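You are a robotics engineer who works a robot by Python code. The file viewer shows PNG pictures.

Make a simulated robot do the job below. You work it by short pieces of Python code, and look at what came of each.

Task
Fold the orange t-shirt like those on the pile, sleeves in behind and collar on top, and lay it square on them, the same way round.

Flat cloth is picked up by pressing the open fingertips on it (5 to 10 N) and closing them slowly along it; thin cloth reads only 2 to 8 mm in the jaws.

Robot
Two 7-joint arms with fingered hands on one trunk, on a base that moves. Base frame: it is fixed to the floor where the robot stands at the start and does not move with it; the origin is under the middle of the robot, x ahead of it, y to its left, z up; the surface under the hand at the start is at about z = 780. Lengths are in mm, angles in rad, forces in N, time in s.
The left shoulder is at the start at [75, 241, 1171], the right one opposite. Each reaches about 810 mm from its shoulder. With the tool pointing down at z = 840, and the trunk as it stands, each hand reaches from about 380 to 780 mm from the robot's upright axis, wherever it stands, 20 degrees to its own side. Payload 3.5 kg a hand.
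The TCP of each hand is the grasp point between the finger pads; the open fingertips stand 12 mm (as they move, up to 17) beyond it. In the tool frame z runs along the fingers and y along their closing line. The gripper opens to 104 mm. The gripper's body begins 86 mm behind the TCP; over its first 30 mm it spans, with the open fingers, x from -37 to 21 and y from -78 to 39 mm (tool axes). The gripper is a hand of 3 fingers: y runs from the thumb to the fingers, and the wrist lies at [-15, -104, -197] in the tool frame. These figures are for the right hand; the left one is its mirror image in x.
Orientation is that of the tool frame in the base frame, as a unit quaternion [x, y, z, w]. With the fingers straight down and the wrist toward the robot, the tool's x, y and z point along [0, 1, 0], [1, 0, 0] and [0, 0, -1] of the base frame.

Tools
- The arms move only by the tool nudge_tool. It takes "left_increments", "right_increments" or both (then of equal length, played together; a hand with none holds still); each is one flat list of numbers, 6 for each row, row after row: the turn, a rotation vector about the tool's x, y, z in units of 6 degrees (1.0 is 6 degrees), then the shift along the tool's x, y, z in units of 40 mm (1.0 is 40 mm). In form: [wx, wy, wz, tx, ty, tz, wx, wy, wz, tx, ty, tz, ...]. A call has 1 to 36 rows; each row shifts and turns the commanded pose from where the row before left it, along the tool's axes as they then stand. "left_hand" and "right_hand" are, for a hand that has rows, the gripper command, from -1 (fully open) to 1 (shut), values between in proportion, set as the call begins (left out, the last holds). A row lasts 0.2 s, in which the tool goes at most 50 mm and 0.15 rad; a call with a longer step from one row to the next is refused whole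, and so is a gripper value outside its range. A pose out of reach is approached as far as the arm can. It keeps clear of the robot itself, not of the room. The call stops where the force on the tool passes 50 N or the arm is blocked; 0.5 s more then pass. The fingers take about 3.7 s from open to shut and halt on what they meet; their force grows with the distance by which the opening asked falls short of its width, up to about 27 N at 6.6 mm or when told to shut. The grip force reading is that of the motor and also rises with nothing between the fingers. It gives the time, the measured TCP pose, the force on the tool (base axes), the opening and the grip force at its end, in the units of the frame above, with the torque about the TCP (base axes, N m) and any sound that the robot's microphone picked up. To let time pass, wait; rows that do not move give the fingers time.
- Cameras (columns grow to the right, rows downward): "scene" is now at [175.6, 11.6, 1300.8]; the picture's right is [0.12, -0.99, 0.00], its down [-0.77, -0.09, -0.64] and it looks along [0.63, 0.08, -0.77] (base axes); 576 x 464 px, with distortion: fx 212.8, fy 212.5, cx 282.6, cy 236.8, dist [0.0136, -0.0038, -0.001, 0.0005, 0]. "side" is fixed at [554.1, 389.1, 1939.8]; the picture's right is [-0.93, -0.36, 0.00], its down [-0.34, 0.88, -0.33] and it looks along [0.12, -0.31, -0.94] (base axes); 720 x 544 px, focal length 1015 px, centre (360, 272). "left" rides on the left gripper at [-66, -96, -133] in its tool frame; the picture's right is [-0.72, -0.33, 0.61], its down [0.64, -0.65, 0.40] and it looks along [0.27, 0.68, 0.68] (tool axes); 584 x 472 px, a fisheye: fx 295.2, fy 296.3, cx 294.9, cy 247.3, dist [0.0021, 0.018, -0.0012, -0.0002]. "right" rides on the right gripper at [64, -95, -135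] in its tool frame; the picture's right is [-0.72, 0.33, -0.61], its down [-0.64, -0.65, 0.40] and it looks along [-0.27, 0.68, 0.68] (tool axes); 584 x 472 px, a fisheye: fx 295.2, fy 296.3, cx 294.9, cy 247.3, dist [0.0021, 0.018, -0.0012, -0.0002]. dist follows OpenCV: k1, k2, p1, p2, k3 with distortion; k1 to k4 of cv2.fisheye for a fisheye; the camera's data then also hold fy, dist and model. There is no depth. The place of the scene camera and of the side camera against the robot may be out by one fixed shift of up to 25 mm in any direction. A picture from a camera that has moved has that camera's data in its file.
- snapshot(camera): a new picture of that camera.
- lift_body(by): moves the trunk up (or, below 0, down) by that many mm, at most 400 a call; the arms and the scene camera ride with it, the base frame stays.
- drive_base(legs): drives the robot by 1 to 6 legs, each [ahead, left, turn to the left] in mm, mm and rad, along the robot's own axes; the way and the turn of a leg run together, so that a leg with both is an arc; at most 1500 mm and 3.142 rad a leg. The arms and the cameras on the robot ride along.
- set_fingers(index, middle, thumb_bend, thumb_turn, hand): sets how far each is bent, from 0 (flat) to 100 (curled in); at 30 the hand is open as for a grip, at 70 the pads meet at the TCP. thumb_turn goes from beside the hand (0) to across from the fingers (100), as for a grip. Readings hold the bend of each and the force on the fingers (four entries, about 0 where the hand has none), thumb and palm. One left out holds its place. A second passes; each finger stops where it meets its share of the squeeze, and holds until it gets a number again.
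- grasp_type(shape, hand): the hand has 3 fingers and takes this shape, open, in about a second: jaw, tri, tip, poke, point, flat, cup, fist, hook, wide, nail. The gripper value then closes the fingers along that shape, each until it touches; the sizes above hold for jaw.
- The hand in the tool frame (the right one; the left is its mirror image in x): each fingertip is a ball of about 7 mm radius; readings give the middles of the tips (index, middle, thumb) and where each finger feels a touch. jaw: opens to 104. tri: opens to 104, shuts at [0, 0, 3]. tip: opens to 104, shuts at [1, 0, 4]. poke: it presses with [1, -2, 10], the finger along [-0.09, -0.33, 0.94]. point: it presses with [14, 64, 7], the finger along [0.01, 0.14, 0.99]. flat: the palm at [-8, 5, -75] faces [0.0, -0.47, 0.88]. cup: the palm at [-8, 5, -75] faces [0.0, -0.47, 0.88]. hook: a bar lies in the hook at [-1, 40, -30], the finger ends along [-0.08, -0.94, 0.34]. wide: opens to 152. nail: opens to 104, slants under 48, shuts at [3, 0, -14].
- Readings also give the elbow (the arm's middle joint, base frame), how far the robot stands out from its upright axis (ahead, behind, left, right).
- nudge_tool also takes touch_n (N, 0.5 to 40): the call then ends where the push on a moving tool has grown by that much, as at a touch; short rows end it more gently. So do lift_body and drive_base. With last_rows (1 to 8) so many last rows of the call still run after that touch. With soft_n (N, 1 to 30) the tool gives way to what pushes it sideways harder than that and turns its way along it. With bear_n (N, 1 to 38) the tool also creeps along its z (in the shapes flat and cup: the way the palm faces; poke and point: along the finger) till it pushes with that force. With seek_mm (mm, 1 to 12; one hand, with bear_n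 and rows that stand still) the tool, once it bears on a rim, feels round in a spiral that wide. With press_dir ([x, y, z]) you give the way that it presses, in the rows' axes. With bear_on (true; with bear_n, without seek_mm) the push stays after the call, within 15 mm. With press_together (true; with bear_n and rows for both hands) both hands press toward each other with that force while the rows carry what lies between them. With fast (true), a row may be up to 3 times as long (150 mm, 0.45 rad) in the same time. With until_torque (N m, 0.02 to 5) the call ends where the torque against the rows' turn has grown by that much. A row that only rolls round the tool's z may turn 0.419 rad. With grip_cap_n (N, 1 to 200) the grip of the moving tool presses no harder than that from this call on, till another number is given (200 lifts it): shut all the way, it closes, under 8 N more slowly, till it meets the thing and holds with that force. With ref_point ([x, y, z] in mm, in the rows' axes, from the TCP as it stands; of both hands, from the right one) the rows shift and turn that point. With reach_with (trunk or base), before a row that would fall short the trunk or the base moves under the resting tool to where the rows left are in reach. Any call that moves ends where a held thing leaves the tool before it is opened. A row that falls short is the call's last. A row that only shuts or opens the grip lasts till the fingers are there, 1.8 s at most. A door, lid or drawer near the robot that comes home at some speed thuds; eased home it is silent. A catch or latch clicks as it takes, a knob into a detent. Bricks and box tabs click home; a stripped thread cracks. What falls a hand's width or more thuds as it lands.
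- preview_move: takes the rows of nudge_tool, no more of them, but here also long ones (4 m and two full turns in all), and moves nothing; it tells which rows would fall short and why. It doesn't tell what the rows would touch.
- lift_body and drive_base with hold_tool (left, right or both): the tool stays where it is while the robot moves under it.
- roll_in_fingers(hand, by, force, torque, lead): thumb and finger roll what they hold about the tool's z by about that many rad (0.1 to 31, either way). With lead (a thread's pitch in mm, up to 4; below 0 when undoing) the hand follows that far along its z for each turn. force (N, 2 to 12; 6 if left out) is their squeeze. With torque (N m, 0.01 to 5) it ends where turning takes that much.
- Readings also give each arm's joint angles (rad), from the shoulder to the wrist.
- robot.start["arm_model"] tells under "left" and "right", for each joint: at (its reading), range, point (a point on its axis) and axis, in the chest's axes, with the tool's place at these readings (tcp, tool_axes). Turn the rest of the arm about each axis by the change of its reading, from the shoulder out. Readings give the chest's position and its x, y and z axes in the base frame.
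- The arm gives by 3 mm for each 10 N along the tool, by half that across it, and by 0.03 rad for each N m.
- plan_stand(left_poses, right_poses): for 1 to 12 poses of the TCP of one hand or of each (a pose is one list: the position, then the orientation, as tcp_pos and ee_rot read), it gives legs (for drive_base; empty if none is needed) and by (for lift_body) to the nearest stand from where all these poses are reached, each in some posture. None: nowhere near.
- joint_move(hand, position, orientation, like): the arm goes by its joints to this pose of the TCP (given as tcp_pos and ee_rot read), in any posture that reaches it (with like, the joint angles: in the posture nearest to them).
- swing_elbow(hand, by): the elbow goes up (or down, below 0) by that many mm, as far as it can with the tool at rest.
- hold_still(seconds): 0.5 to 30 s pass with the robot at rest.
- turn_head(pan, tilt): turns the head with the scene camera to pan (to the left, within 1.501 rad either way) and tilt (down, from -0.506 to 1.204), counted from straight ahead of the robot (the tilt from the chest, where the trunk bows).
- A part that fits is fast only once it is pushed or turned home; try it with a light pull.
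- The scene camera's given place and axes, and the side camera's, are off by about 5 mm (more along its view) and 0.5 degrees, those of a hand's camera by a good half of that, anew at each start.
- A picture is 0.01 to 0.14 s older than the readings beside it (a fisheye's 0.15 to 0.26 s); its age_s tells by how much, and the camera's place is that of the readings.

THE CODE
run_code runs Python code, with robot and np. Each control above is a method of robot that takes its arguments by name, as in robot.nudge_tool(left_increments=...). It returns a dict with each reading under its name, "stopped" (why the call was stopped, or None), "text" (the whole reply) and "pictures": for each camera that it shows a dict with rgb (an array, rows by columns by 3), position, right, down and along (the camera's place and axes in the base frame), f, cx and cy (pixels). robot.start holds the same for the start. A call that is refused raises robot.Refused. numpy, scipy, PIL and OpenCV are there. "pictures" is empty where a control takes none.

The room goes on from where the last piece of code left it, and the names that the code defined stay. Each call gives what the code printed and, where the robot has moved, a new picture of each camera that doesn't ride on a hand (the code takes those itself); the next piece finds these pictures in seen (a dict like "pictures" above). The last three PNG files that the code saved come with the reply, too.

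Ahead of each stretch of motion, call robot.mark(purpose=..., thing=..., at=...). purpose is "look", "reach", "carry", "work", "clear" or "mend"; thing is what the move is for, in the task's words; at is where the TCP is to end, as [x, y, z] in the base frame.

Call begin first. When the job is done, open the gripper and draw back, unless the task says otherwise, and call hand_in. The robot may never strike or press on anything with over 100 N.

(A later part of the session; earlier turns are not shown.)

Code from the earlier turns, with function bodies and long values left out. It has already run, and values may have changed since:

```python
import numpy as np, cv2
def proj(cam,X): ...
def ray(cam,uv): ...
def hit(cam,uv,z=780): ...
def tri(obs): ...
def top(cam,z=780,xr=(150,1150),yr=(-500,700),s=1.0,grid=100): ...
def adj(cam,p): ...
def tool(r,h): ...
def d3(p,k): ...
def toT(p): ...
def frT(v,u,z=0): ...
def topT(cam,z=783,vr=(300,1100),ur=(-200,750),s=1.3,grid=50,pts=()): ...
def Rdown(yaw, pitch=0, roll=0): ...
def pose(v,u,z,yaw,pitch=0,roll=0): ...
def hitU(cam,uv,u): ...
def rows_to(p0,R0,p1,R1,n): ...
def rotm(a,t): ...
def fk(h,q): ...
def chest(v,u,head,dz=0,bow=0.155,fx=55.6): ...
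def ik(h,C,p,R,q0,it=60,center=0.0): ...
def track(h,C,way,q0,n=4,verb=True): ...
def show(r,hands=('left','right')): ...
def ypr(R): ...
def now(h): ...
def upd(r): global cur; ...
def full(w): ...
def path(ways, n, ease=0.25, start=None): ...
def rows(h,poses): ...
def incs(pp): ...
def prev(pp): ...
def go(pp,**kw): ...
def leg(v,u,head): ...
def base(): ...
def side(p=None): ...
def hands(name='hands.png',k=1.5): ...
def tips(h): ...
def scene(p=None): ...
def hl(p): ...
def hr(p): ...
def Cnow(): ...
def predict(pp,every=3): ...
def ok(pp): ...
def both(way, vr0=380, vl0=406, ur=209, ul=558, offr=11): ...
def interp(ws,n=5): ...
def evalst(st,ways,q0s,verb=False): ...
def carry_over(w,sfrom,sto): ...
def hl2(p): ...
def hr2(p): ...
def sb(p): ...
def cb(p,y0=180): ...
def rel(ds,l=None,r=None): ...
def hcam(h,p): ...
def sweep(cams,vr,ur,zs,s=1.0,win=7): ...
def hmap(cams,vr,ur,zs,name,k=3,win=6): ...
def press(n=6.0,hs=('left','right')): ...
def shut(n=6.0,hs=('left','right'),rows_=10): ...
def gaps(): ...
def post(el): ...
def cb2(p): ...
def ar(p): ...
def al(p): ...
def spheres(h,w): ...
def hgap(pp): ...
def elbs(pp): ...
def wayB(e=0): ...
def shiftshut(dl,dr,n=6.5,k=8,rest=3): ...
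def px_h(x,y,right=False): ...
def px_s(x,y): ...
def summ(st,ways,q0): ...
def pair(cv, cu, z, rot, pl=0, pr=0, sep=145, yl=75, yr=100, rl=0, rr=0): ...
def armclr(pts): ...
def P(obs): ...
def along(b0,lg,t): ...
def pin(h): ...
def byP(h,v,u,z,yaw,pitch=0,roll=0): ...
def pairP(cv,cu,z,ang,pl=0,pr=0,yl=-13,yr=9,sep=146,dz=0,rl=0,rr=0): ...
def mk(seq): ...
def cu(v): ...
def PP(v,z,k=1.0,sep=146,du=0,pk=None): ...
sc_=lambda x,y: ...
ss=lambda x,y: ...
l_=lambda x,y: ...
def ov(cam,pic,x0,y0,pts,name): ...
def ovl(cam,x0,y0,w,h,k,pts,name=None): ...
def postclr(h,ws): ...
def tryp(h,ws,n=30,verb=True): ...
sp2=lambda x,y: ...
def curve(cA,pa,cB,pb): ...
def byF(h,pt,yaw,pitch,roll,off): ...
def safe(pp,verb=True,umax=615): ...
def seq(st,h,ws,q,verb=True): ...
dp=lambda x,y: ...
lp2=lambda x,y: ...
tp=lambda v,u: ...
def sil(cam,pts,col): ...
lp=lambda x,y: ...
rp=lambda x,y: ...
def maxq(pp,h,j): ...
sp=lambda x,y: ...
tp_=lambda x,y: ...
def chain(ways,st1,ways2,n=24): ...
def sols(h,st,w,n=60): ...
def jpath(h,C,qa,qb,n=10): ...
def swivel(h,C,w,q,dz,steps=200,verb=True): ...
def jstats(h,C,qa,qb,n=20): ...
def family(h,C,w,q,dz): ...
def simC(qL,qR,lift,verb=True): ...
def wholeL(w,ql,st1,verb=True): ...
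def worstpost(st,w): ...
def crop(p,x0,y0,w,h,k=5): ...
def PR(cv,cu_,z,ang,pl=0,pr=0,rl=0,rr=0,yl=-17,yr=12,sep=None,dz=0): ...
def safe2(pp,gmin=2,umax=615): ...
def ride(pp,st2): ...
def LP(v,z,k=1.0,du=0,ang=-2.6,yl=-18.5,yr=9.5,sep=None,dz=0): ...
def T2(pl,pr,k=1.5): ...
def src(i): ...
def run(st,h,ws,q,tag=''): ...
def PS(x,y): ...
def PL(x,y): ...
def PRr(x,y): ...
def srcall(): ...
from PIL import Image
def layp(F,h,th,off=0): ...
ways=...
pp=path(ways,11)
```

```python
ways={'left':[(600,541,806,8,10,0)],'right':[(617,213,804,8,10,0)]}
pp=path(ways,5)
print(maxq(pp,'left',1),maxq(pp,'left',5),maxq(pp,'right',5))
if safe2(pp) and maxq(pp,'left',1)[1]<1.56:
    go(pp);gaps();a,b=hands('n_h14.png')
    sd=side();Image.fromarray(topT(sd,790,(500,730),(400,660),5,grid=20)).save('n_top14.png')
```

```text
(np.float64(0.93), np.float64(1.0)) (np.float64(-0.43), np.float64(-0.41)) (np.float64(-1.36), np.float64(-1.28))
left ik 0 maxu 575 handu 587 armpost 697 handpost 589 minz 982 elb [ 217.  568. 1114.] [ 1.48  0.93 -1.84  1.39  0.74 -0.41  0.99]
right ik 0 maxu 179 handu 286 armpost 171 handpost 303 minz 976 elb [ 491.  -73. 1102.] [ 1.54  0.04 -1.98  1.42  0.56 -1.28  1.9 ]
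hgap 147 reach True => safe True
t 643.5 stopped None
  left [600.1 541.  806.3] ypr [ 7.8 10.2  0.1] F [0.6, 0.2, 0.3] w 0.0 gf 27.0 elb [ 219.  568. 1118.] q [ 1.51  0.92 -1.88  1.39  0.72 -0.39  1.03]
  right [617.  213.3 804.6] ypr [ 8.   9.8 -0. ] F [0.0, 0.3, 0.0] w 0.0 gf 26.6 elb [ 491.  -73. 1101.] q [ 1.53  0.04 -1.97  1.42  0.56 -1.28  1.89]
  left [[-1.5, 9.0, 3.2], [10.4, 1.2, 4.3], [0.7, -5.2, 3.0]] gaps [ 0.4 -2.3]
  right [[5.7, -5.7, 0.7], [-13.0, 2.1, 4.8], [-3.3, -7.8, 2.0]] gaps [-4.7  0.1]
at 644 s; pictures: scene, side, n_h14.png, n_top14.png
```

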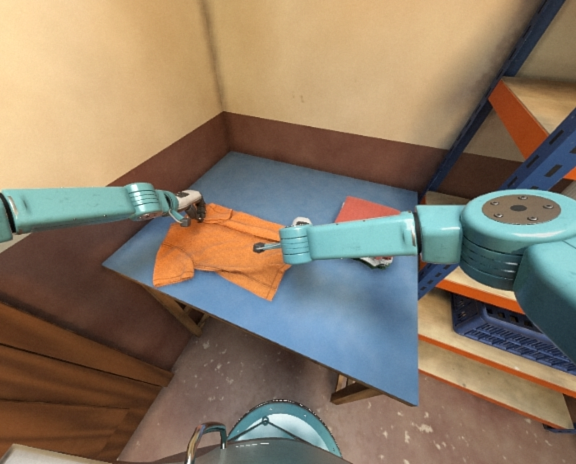

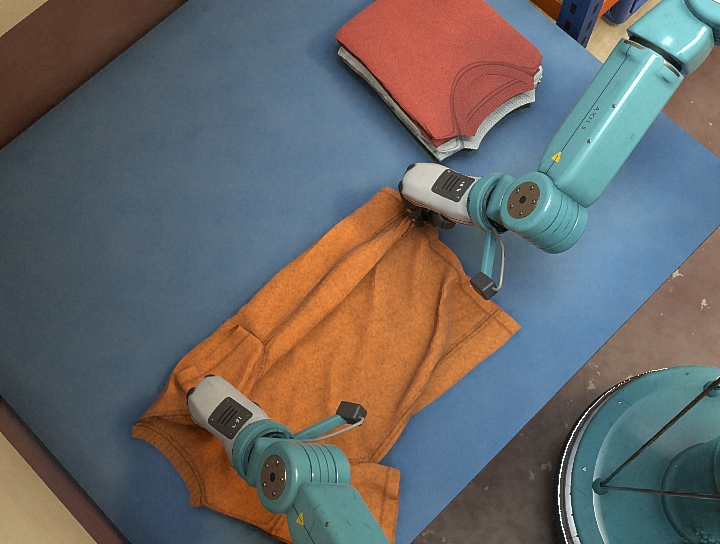

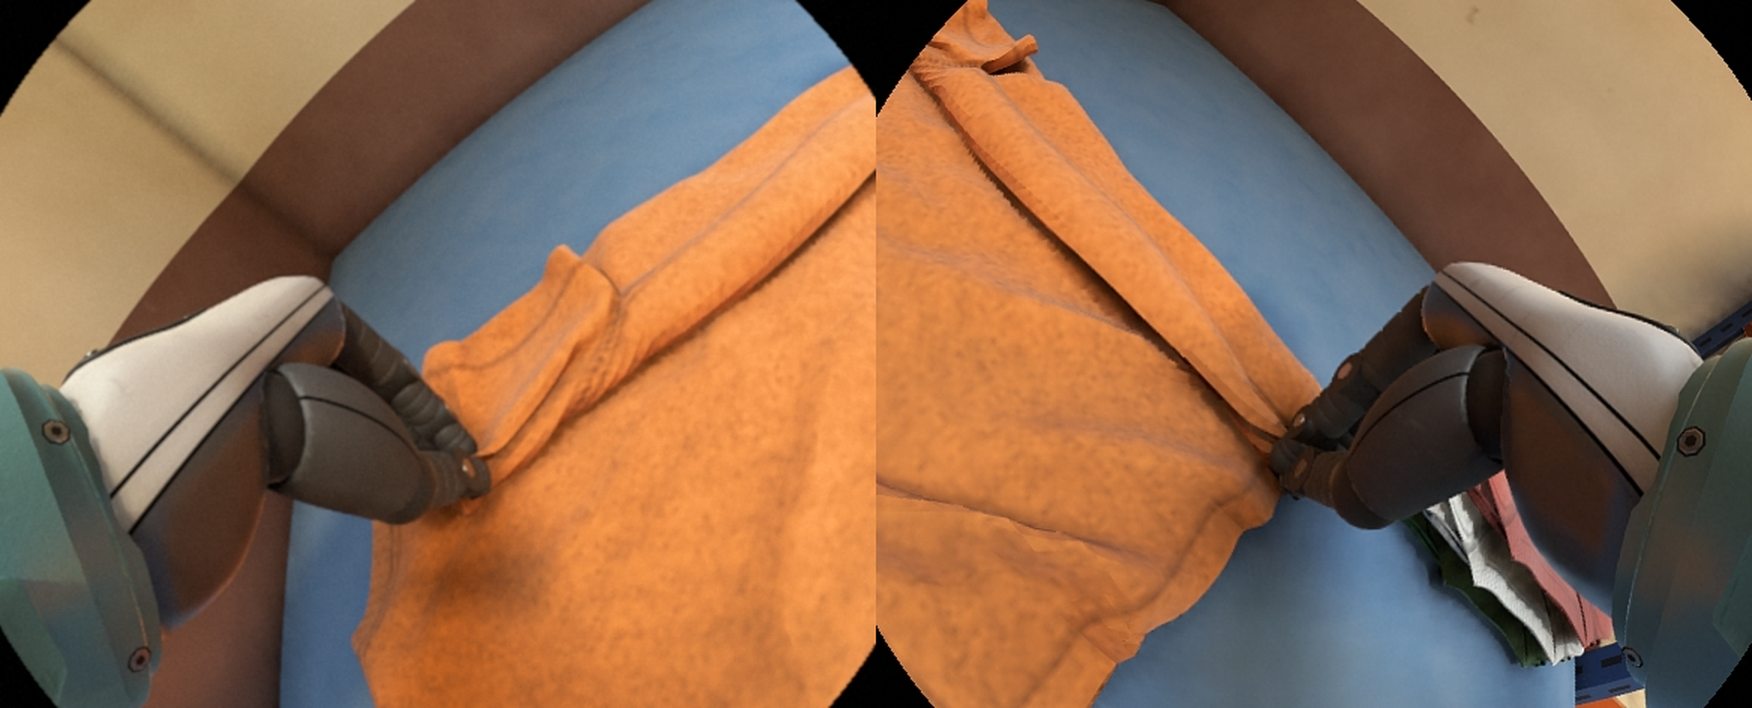

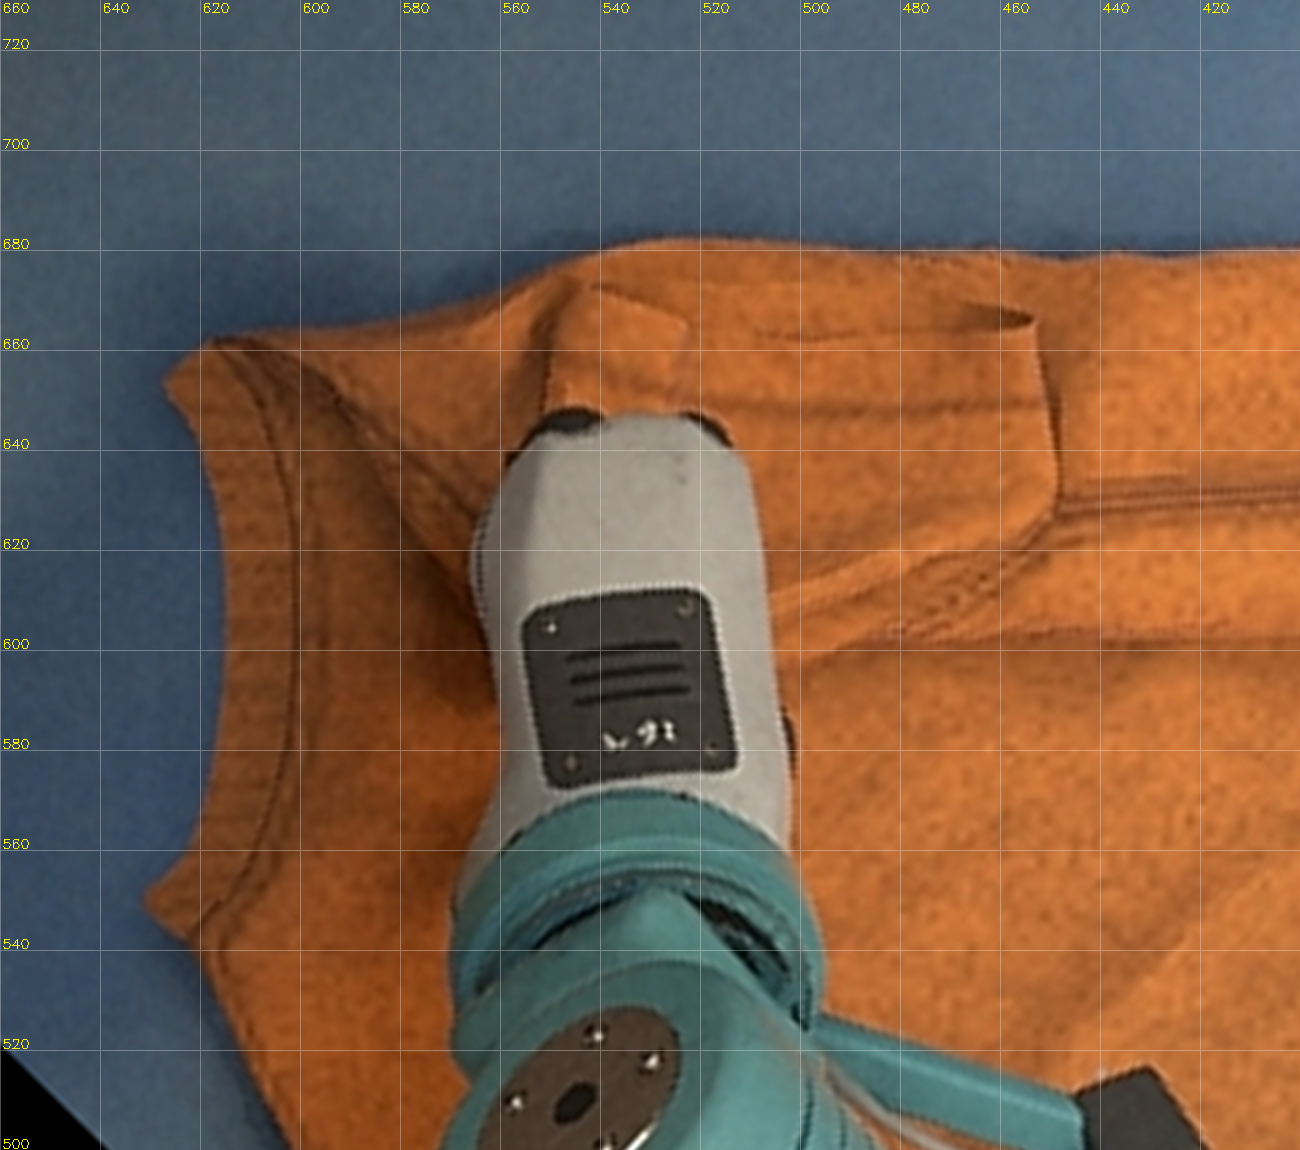

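```python
ways={'left':[(614,546,843,8,12,0),(650,547,872,8,14,0),(690,546,878,8,14,0),(716,544,852,8,14,0)],'right':[(626,218,827,8,12,0),(650,220,842,8,14,0),(678,220,838,8,14,0),(694,218,821,8,14,0)]}
pp=path(ways,14)
print(np.linalg.norm(pp['left'][:,:3]-pp['right'][:,:3],axis=1).round(0),maxq(pp,'left',1),maxq(pp,'left',5),maxq(pp,'left',3))
if safe2(pp) and maxq(pp,'left',1)[1]<1.56:
    robot.mark(purpose='mend',thing='orange t-shirt',at=[float(x) for x in frT(716,544,852)])
    go(pp);gaps();a,b=hands('n_h15.png')
    sd=side();Image.fromarray(topT(sd,790,(500,780),(160,660),3,grid=20)).save('n_top15.png')
```

```text
[328. 328. 329. 329. 328. 328. 328. 329. 329. 329. 329. 328. 328. 328.] (np.float64(0.55), np.float64(0.94)) (np.float64(-0.41), np.float64(-0.29)) (np.float64(0.8), np.float64(1.42))
left ik 0 maxu 571 handu 591 armpost 678 handpost 573 minz 986 elb [ 309.  500. 1122.] [ 1.58  0.55 -1.95  0.8   1.53 -0.29  0.33]
right ik 0 maxu 184 handu 291 armpost 169 handpost 283 minz 983 elb [ 489.  -65. 1105.] [ 1.54  0.01 -1.97  1.15  0.56 -1.1   1.77]
hgap 147 reach True => safe True
t 646.8 stopped None
  left [716.4 543.9 851.3] ypr [ 8.  14.  -0.1] F [0.2, 0.6, -0.2] w 0.0 gf 26.7 elb [ 309.  499. 1119.] q [ 1.57  0.55 -1.91  0.78  1.53 -0.3   0.3 ]
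  right [693.9 217.5 820.1] ypr [ 7.9 14.2  0.2] F [-0.3, 0.7, 0.4] w 0.0 gf 26.9 elb [ 488.  -65. 1103.] q [ 1.53  0.01 -1.96  1.15  0.55 -1.11  1.77]
  left [[-1.5, 9.0, 3.2], [10.4, 1.2, 4.3], [0.7, -5.2, 3.0]] gaps [ 0.4 -2.3]
  right [[5.7, -5.7, 0.7], [-13.0, 2.1, 4.8], [-3.3, -7.8, 2.0]] gaps [-4.7  0.1]
at 647 s; pictures: scene, side, n_h15.png, n_top15.png
```

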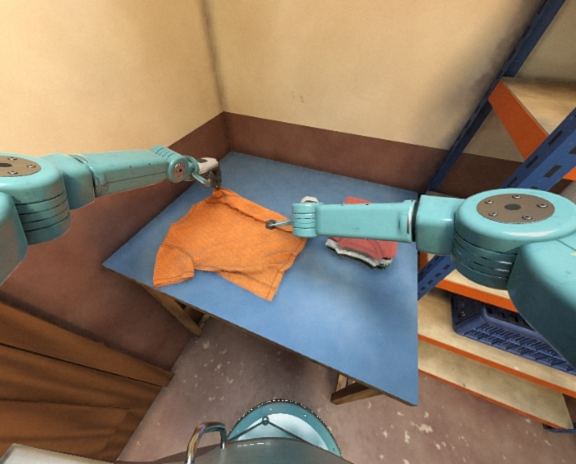

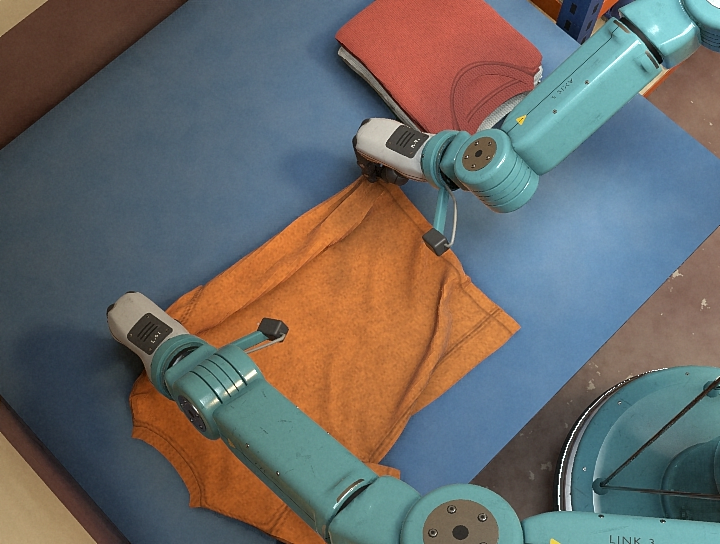

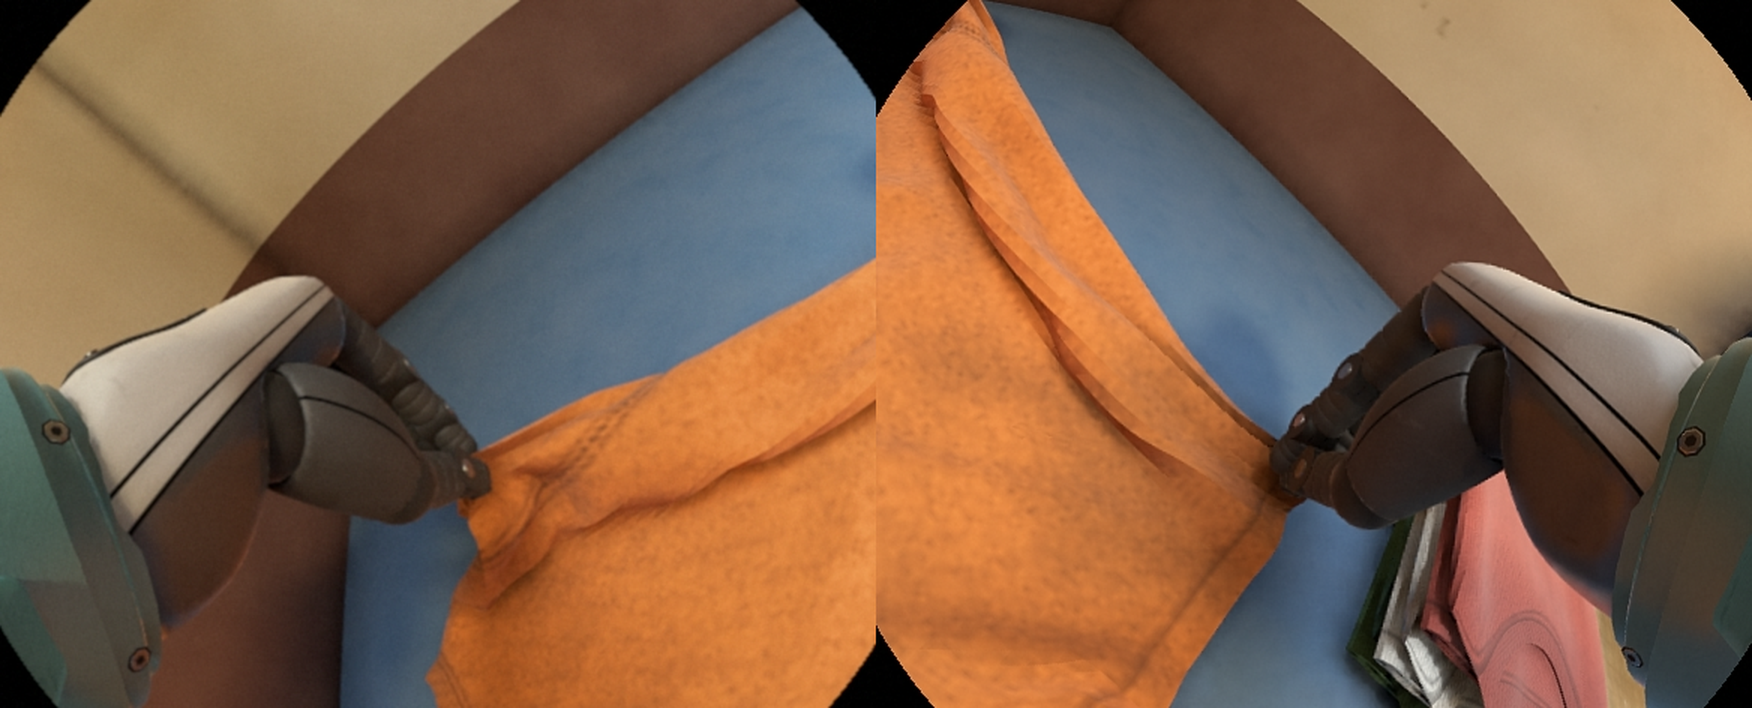

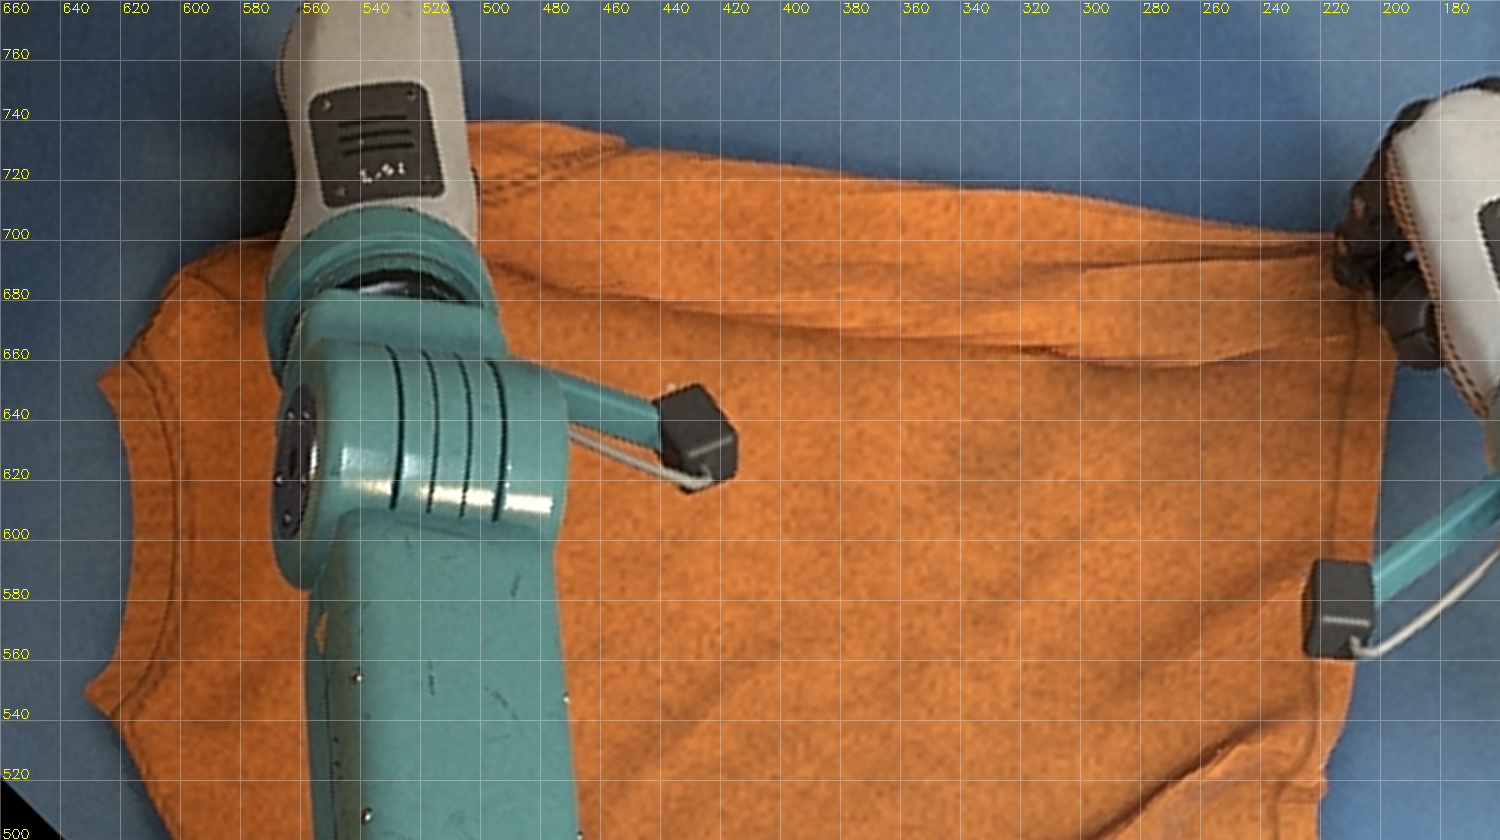

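```python
ways={'left':[(700,546,868,8,14,0),(670,547,870,8,15,0),(632,548,850,8,16,0),(606,548,822,8,14,0),(602,548,807,8,10,0)],'right':[(680,219,834,8,14,0),(660,220,838,8,15,0),(638,220,830,8,16,0),(621,220,815,8,14,0),(616,220,804,8,10,0)]}
pp=path(ways,15)
print(np.linalg.norm(pp['left'][:,:3]-pp['right'][:,:3],axis=1).round(0),maxq(pp,'left',1),maxq(pp,'left',5),maxq(pp,'left',3))
if safe2(pp) and maxq(pp,'left',1)[1]<1.56:
    robot.mark(purpose='work',thing='orange t-shirt',at=[float(x) for x in frT(602,548,807)])
    go(pp);gaps();a,b=hands('n_h16.png')
    sd=side();Image.fromarray(topT(sd,790,(500,780),(160,660),3,grid=20)).save('n_top16.png')
```

```text
[329. 329. 329. 329. 329. 329. 329. 329. 329. 329. 328. 328. 328. 328.
 328.] (np.float64(0.56), np.float64(0.96)) (np.float64(-0.38), np.float64(-0.3)) (np.float64(0.82), np.float64(1.42))
left ik 0 maxu 572 handu 594 armpost 679 handpost 573 minz 983 elb [ 222.  567. 1122.] [ 1.53  0.91 -1.92  1.36  0.76 -0.36  1.  ]
right ik 0 maxu 186 handu 293 armpost 170 handpost 284 minz 980 elb [ 487.  -68. 1097.] [ 1.51  0.02 -1.96  1.39  0.55 -1.29  1.88]
hgap 147 reach True => safe True
t 650.4 stopped None
  left [601.6 548.2 807.9] ypr [ 8.   9.9 -0.1] F [0.6, 0.0, 0.3] w 0.0 gf 26.6 elb [ 224.  567. 1126.] q [ 1.56  0.91 -1.96  1.36  0.77 -0.35  1.02]
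  right [615.8 220.1 804.9] ypr [8.1 9.9 0.1] F [0.4, 0.8, 0.2] w 0.0 gf 27.0 elb [ 488.  -68. 1100.] q [ 1.52  0.02 -1.97  1.39  0.56 -1.28  1.89]
  left [[-1.5, 9.0, 3.2], [10.4, 1.2, 4.3], [0.7, -5.2, 3.0]] gaps [ 0.4 -2.3]
  right [[5.7, -5.7, 0.7], [-13.0, 2.1, 4.8], [-3.3, -7.8, 2.0]] gaps [-4.7  0.1]
at 650 s; pictures: scene, side, n_h16.png, n_top16.png
```

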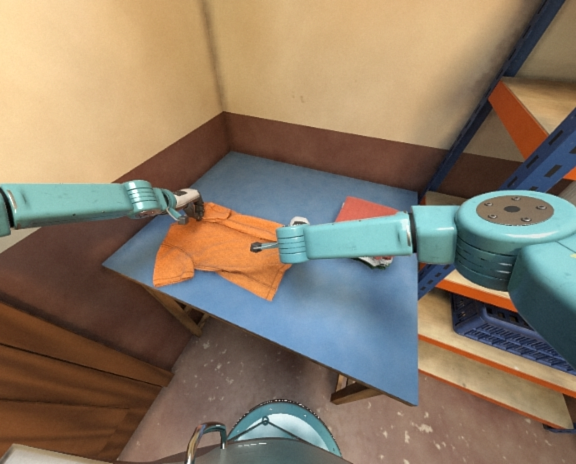

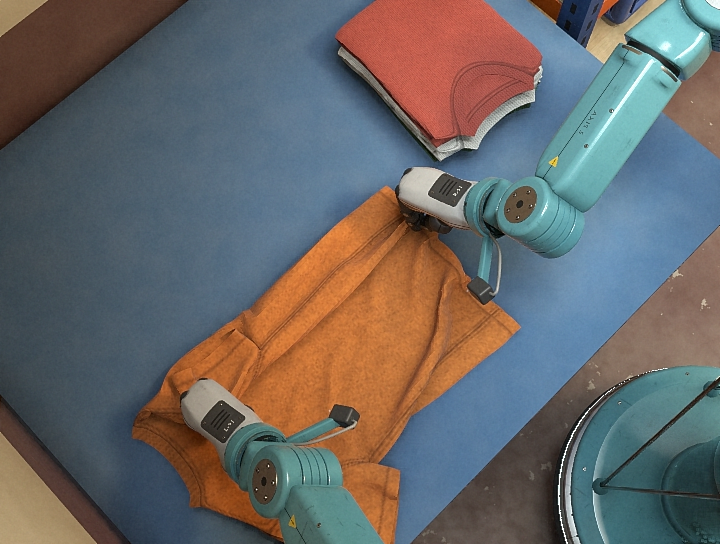

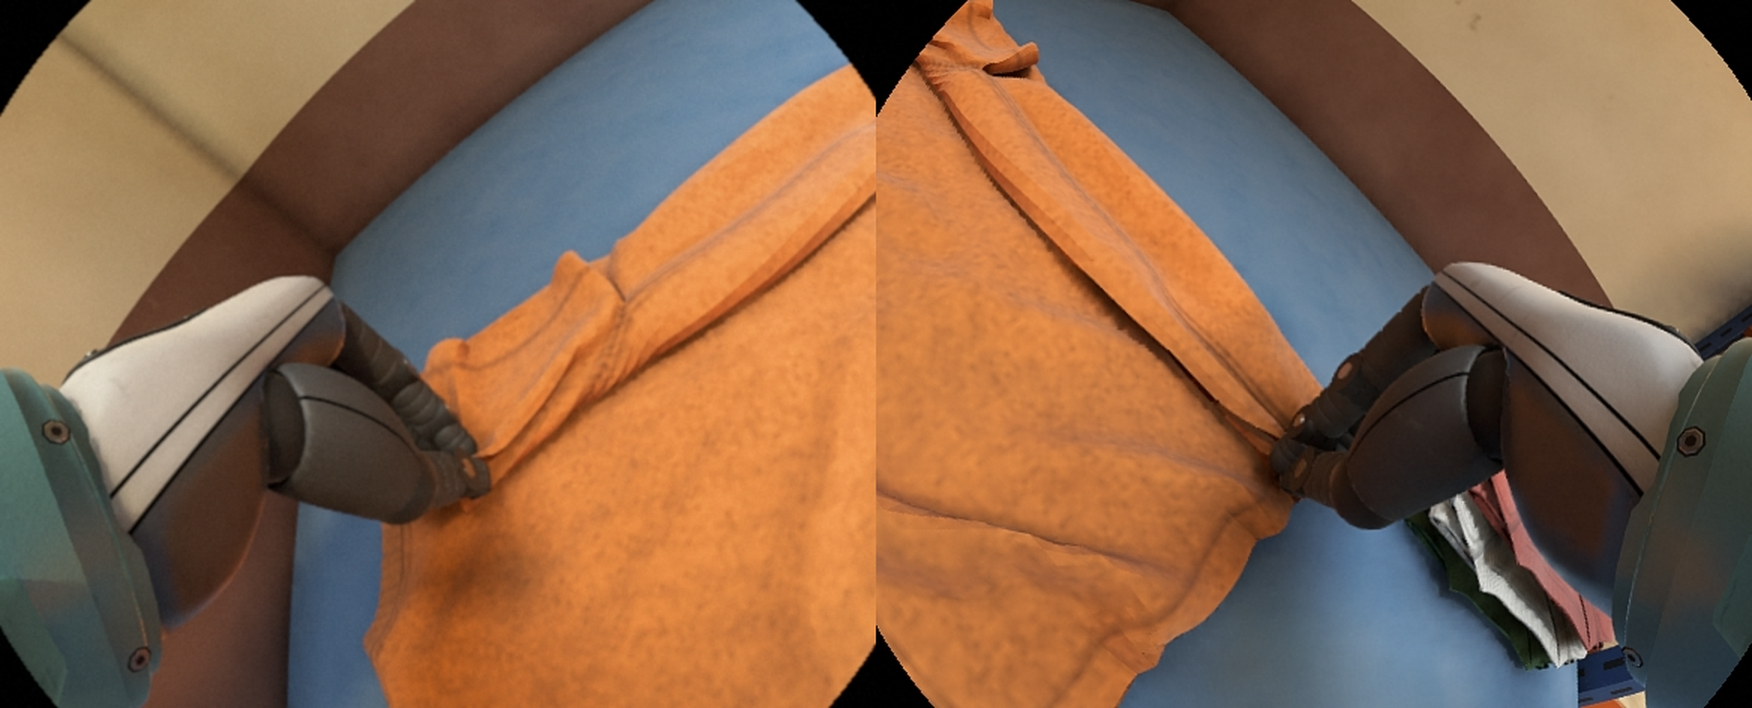

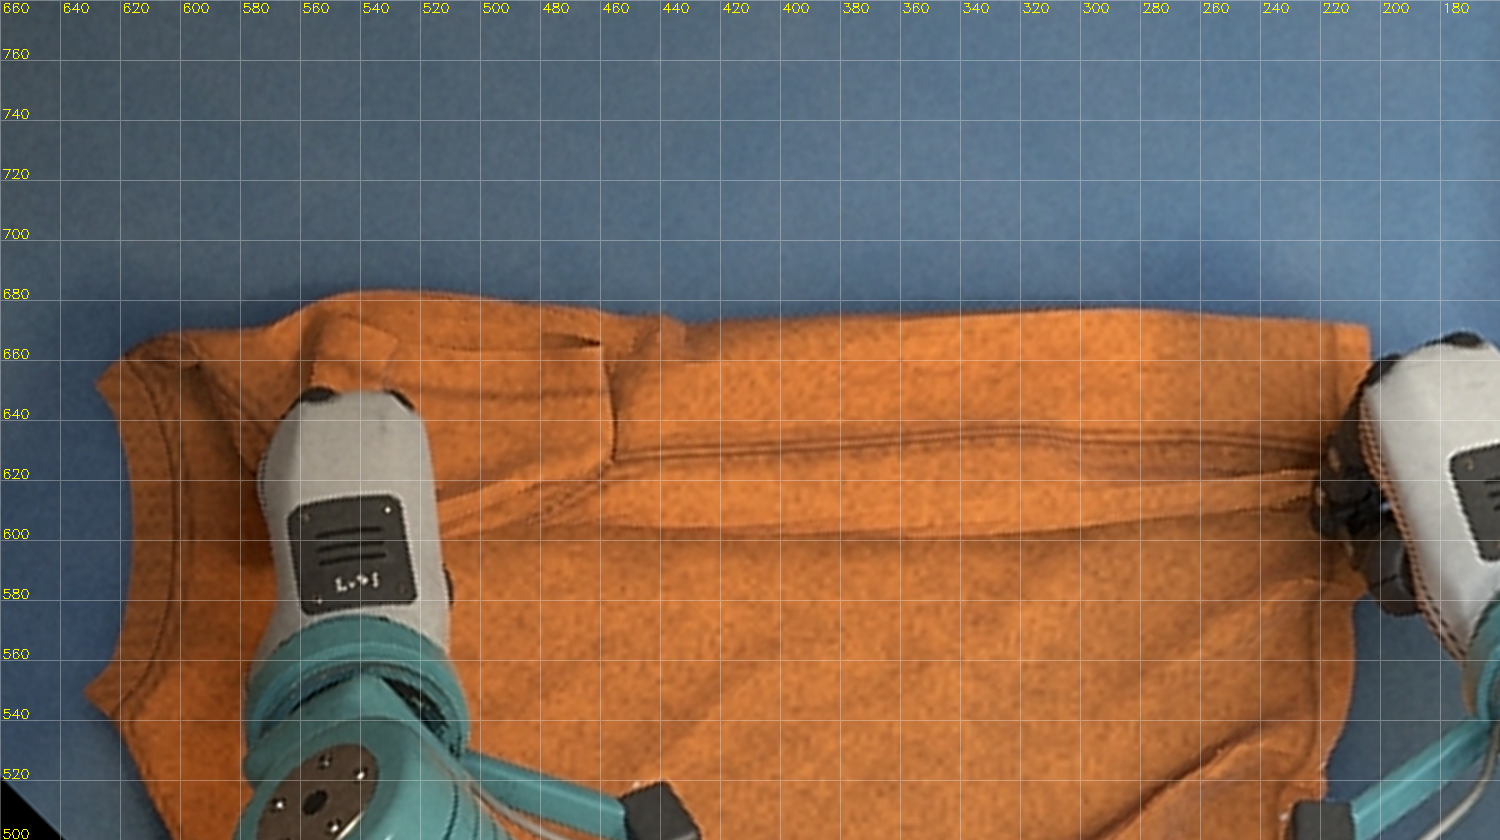

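```python
p1=path({'left':[(601.5,548,812,8,5,0)],'right':[(616,220,809,8,5,0)]},5,ease=0)
p2=path({'left':[(598,548,838,8,3,0),(540,551,858,7,0,0),(430,553,840,6,0,0)],'right':[(612,220,835,8,3,0),(560,226,855,6,0,0),(468,236,835,4,0,0)]},14,start={h:p1[h][-1] for h in p1})
pp={h:np.vstack([p1[h],p2[h]]) for h in p1}
print(maxq(pp,'left',1),maxq(pp,'left',5),maxq(pp,'right',5))
if safe2(pp) and maxq(pp,'left',1)[1]<1.56:
    robot.mark(purpose='reach',thing='orange t-shirt',at=[float(x) for x in frT(425,553,794)])
    go(pp,left_hand=0.25,right_hand=0.25);a,b=hands('n_h17.png')
    sd=side();Image.fromarray(topT(sd,790,(330,720),(160,660),2.8,grid=20)).save('n_top17.png')
    cl=hcam('left',a);cr=hcam('right',b)
    Image.fromarray(np.hstack([topT(cl,787,(340,540),(430,640),4.3,grid=20),topT(cr,787,(390,590),(170,380),4.3,grid=20)])).save('n_t17.png')
```

```text
(np.float64(0.85), np.float64(1.41)) (np.float64(-0.56), np.float64(-0.36)) (np.float64(-1.62), np.float64(-1.25))
left ik 0 maxu 604 handu 607 armpost 702 handpost 596 minz 987 elb [  80.  604. 1166.] [ 1.89  1.41 -2.22  1.94  0.94 -0.55  0.74]
right ik 0 maxu 214 handu 320 armpost 167 handpost 307 minz 984 elb [ 475.  -31. 1110.] [ 1.55 -0.11 -1.88  1.68  0.79 -1.62  2.09]
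hgap 134 reach True => safe True
t 654.6 stopped None
  left [429.8 552.7 839.7] ypr [ 6.4 -0.3  0.1] F [0.5, 0.0, -0.2] w 38.8 gf 0.0 elb [  79.  604. 1162.] q [ 1.82  1.42 -2.14  1.95  0.94 -0.58  0.73]
  right [468.  236.6 835.2] ypr [ 4.  -0.1 -0.3] F [-0.6, 0.0, 0.1] w 39.1 gf 0.0 elb [ 465.  -44. 1061.] q [ 1.36 -0.07 -1.7   1.67  0.6  -1.76  1.93]
at 655 s; pictures: scene, side, n_h17.png, n_top17.png, n_t17.png
```

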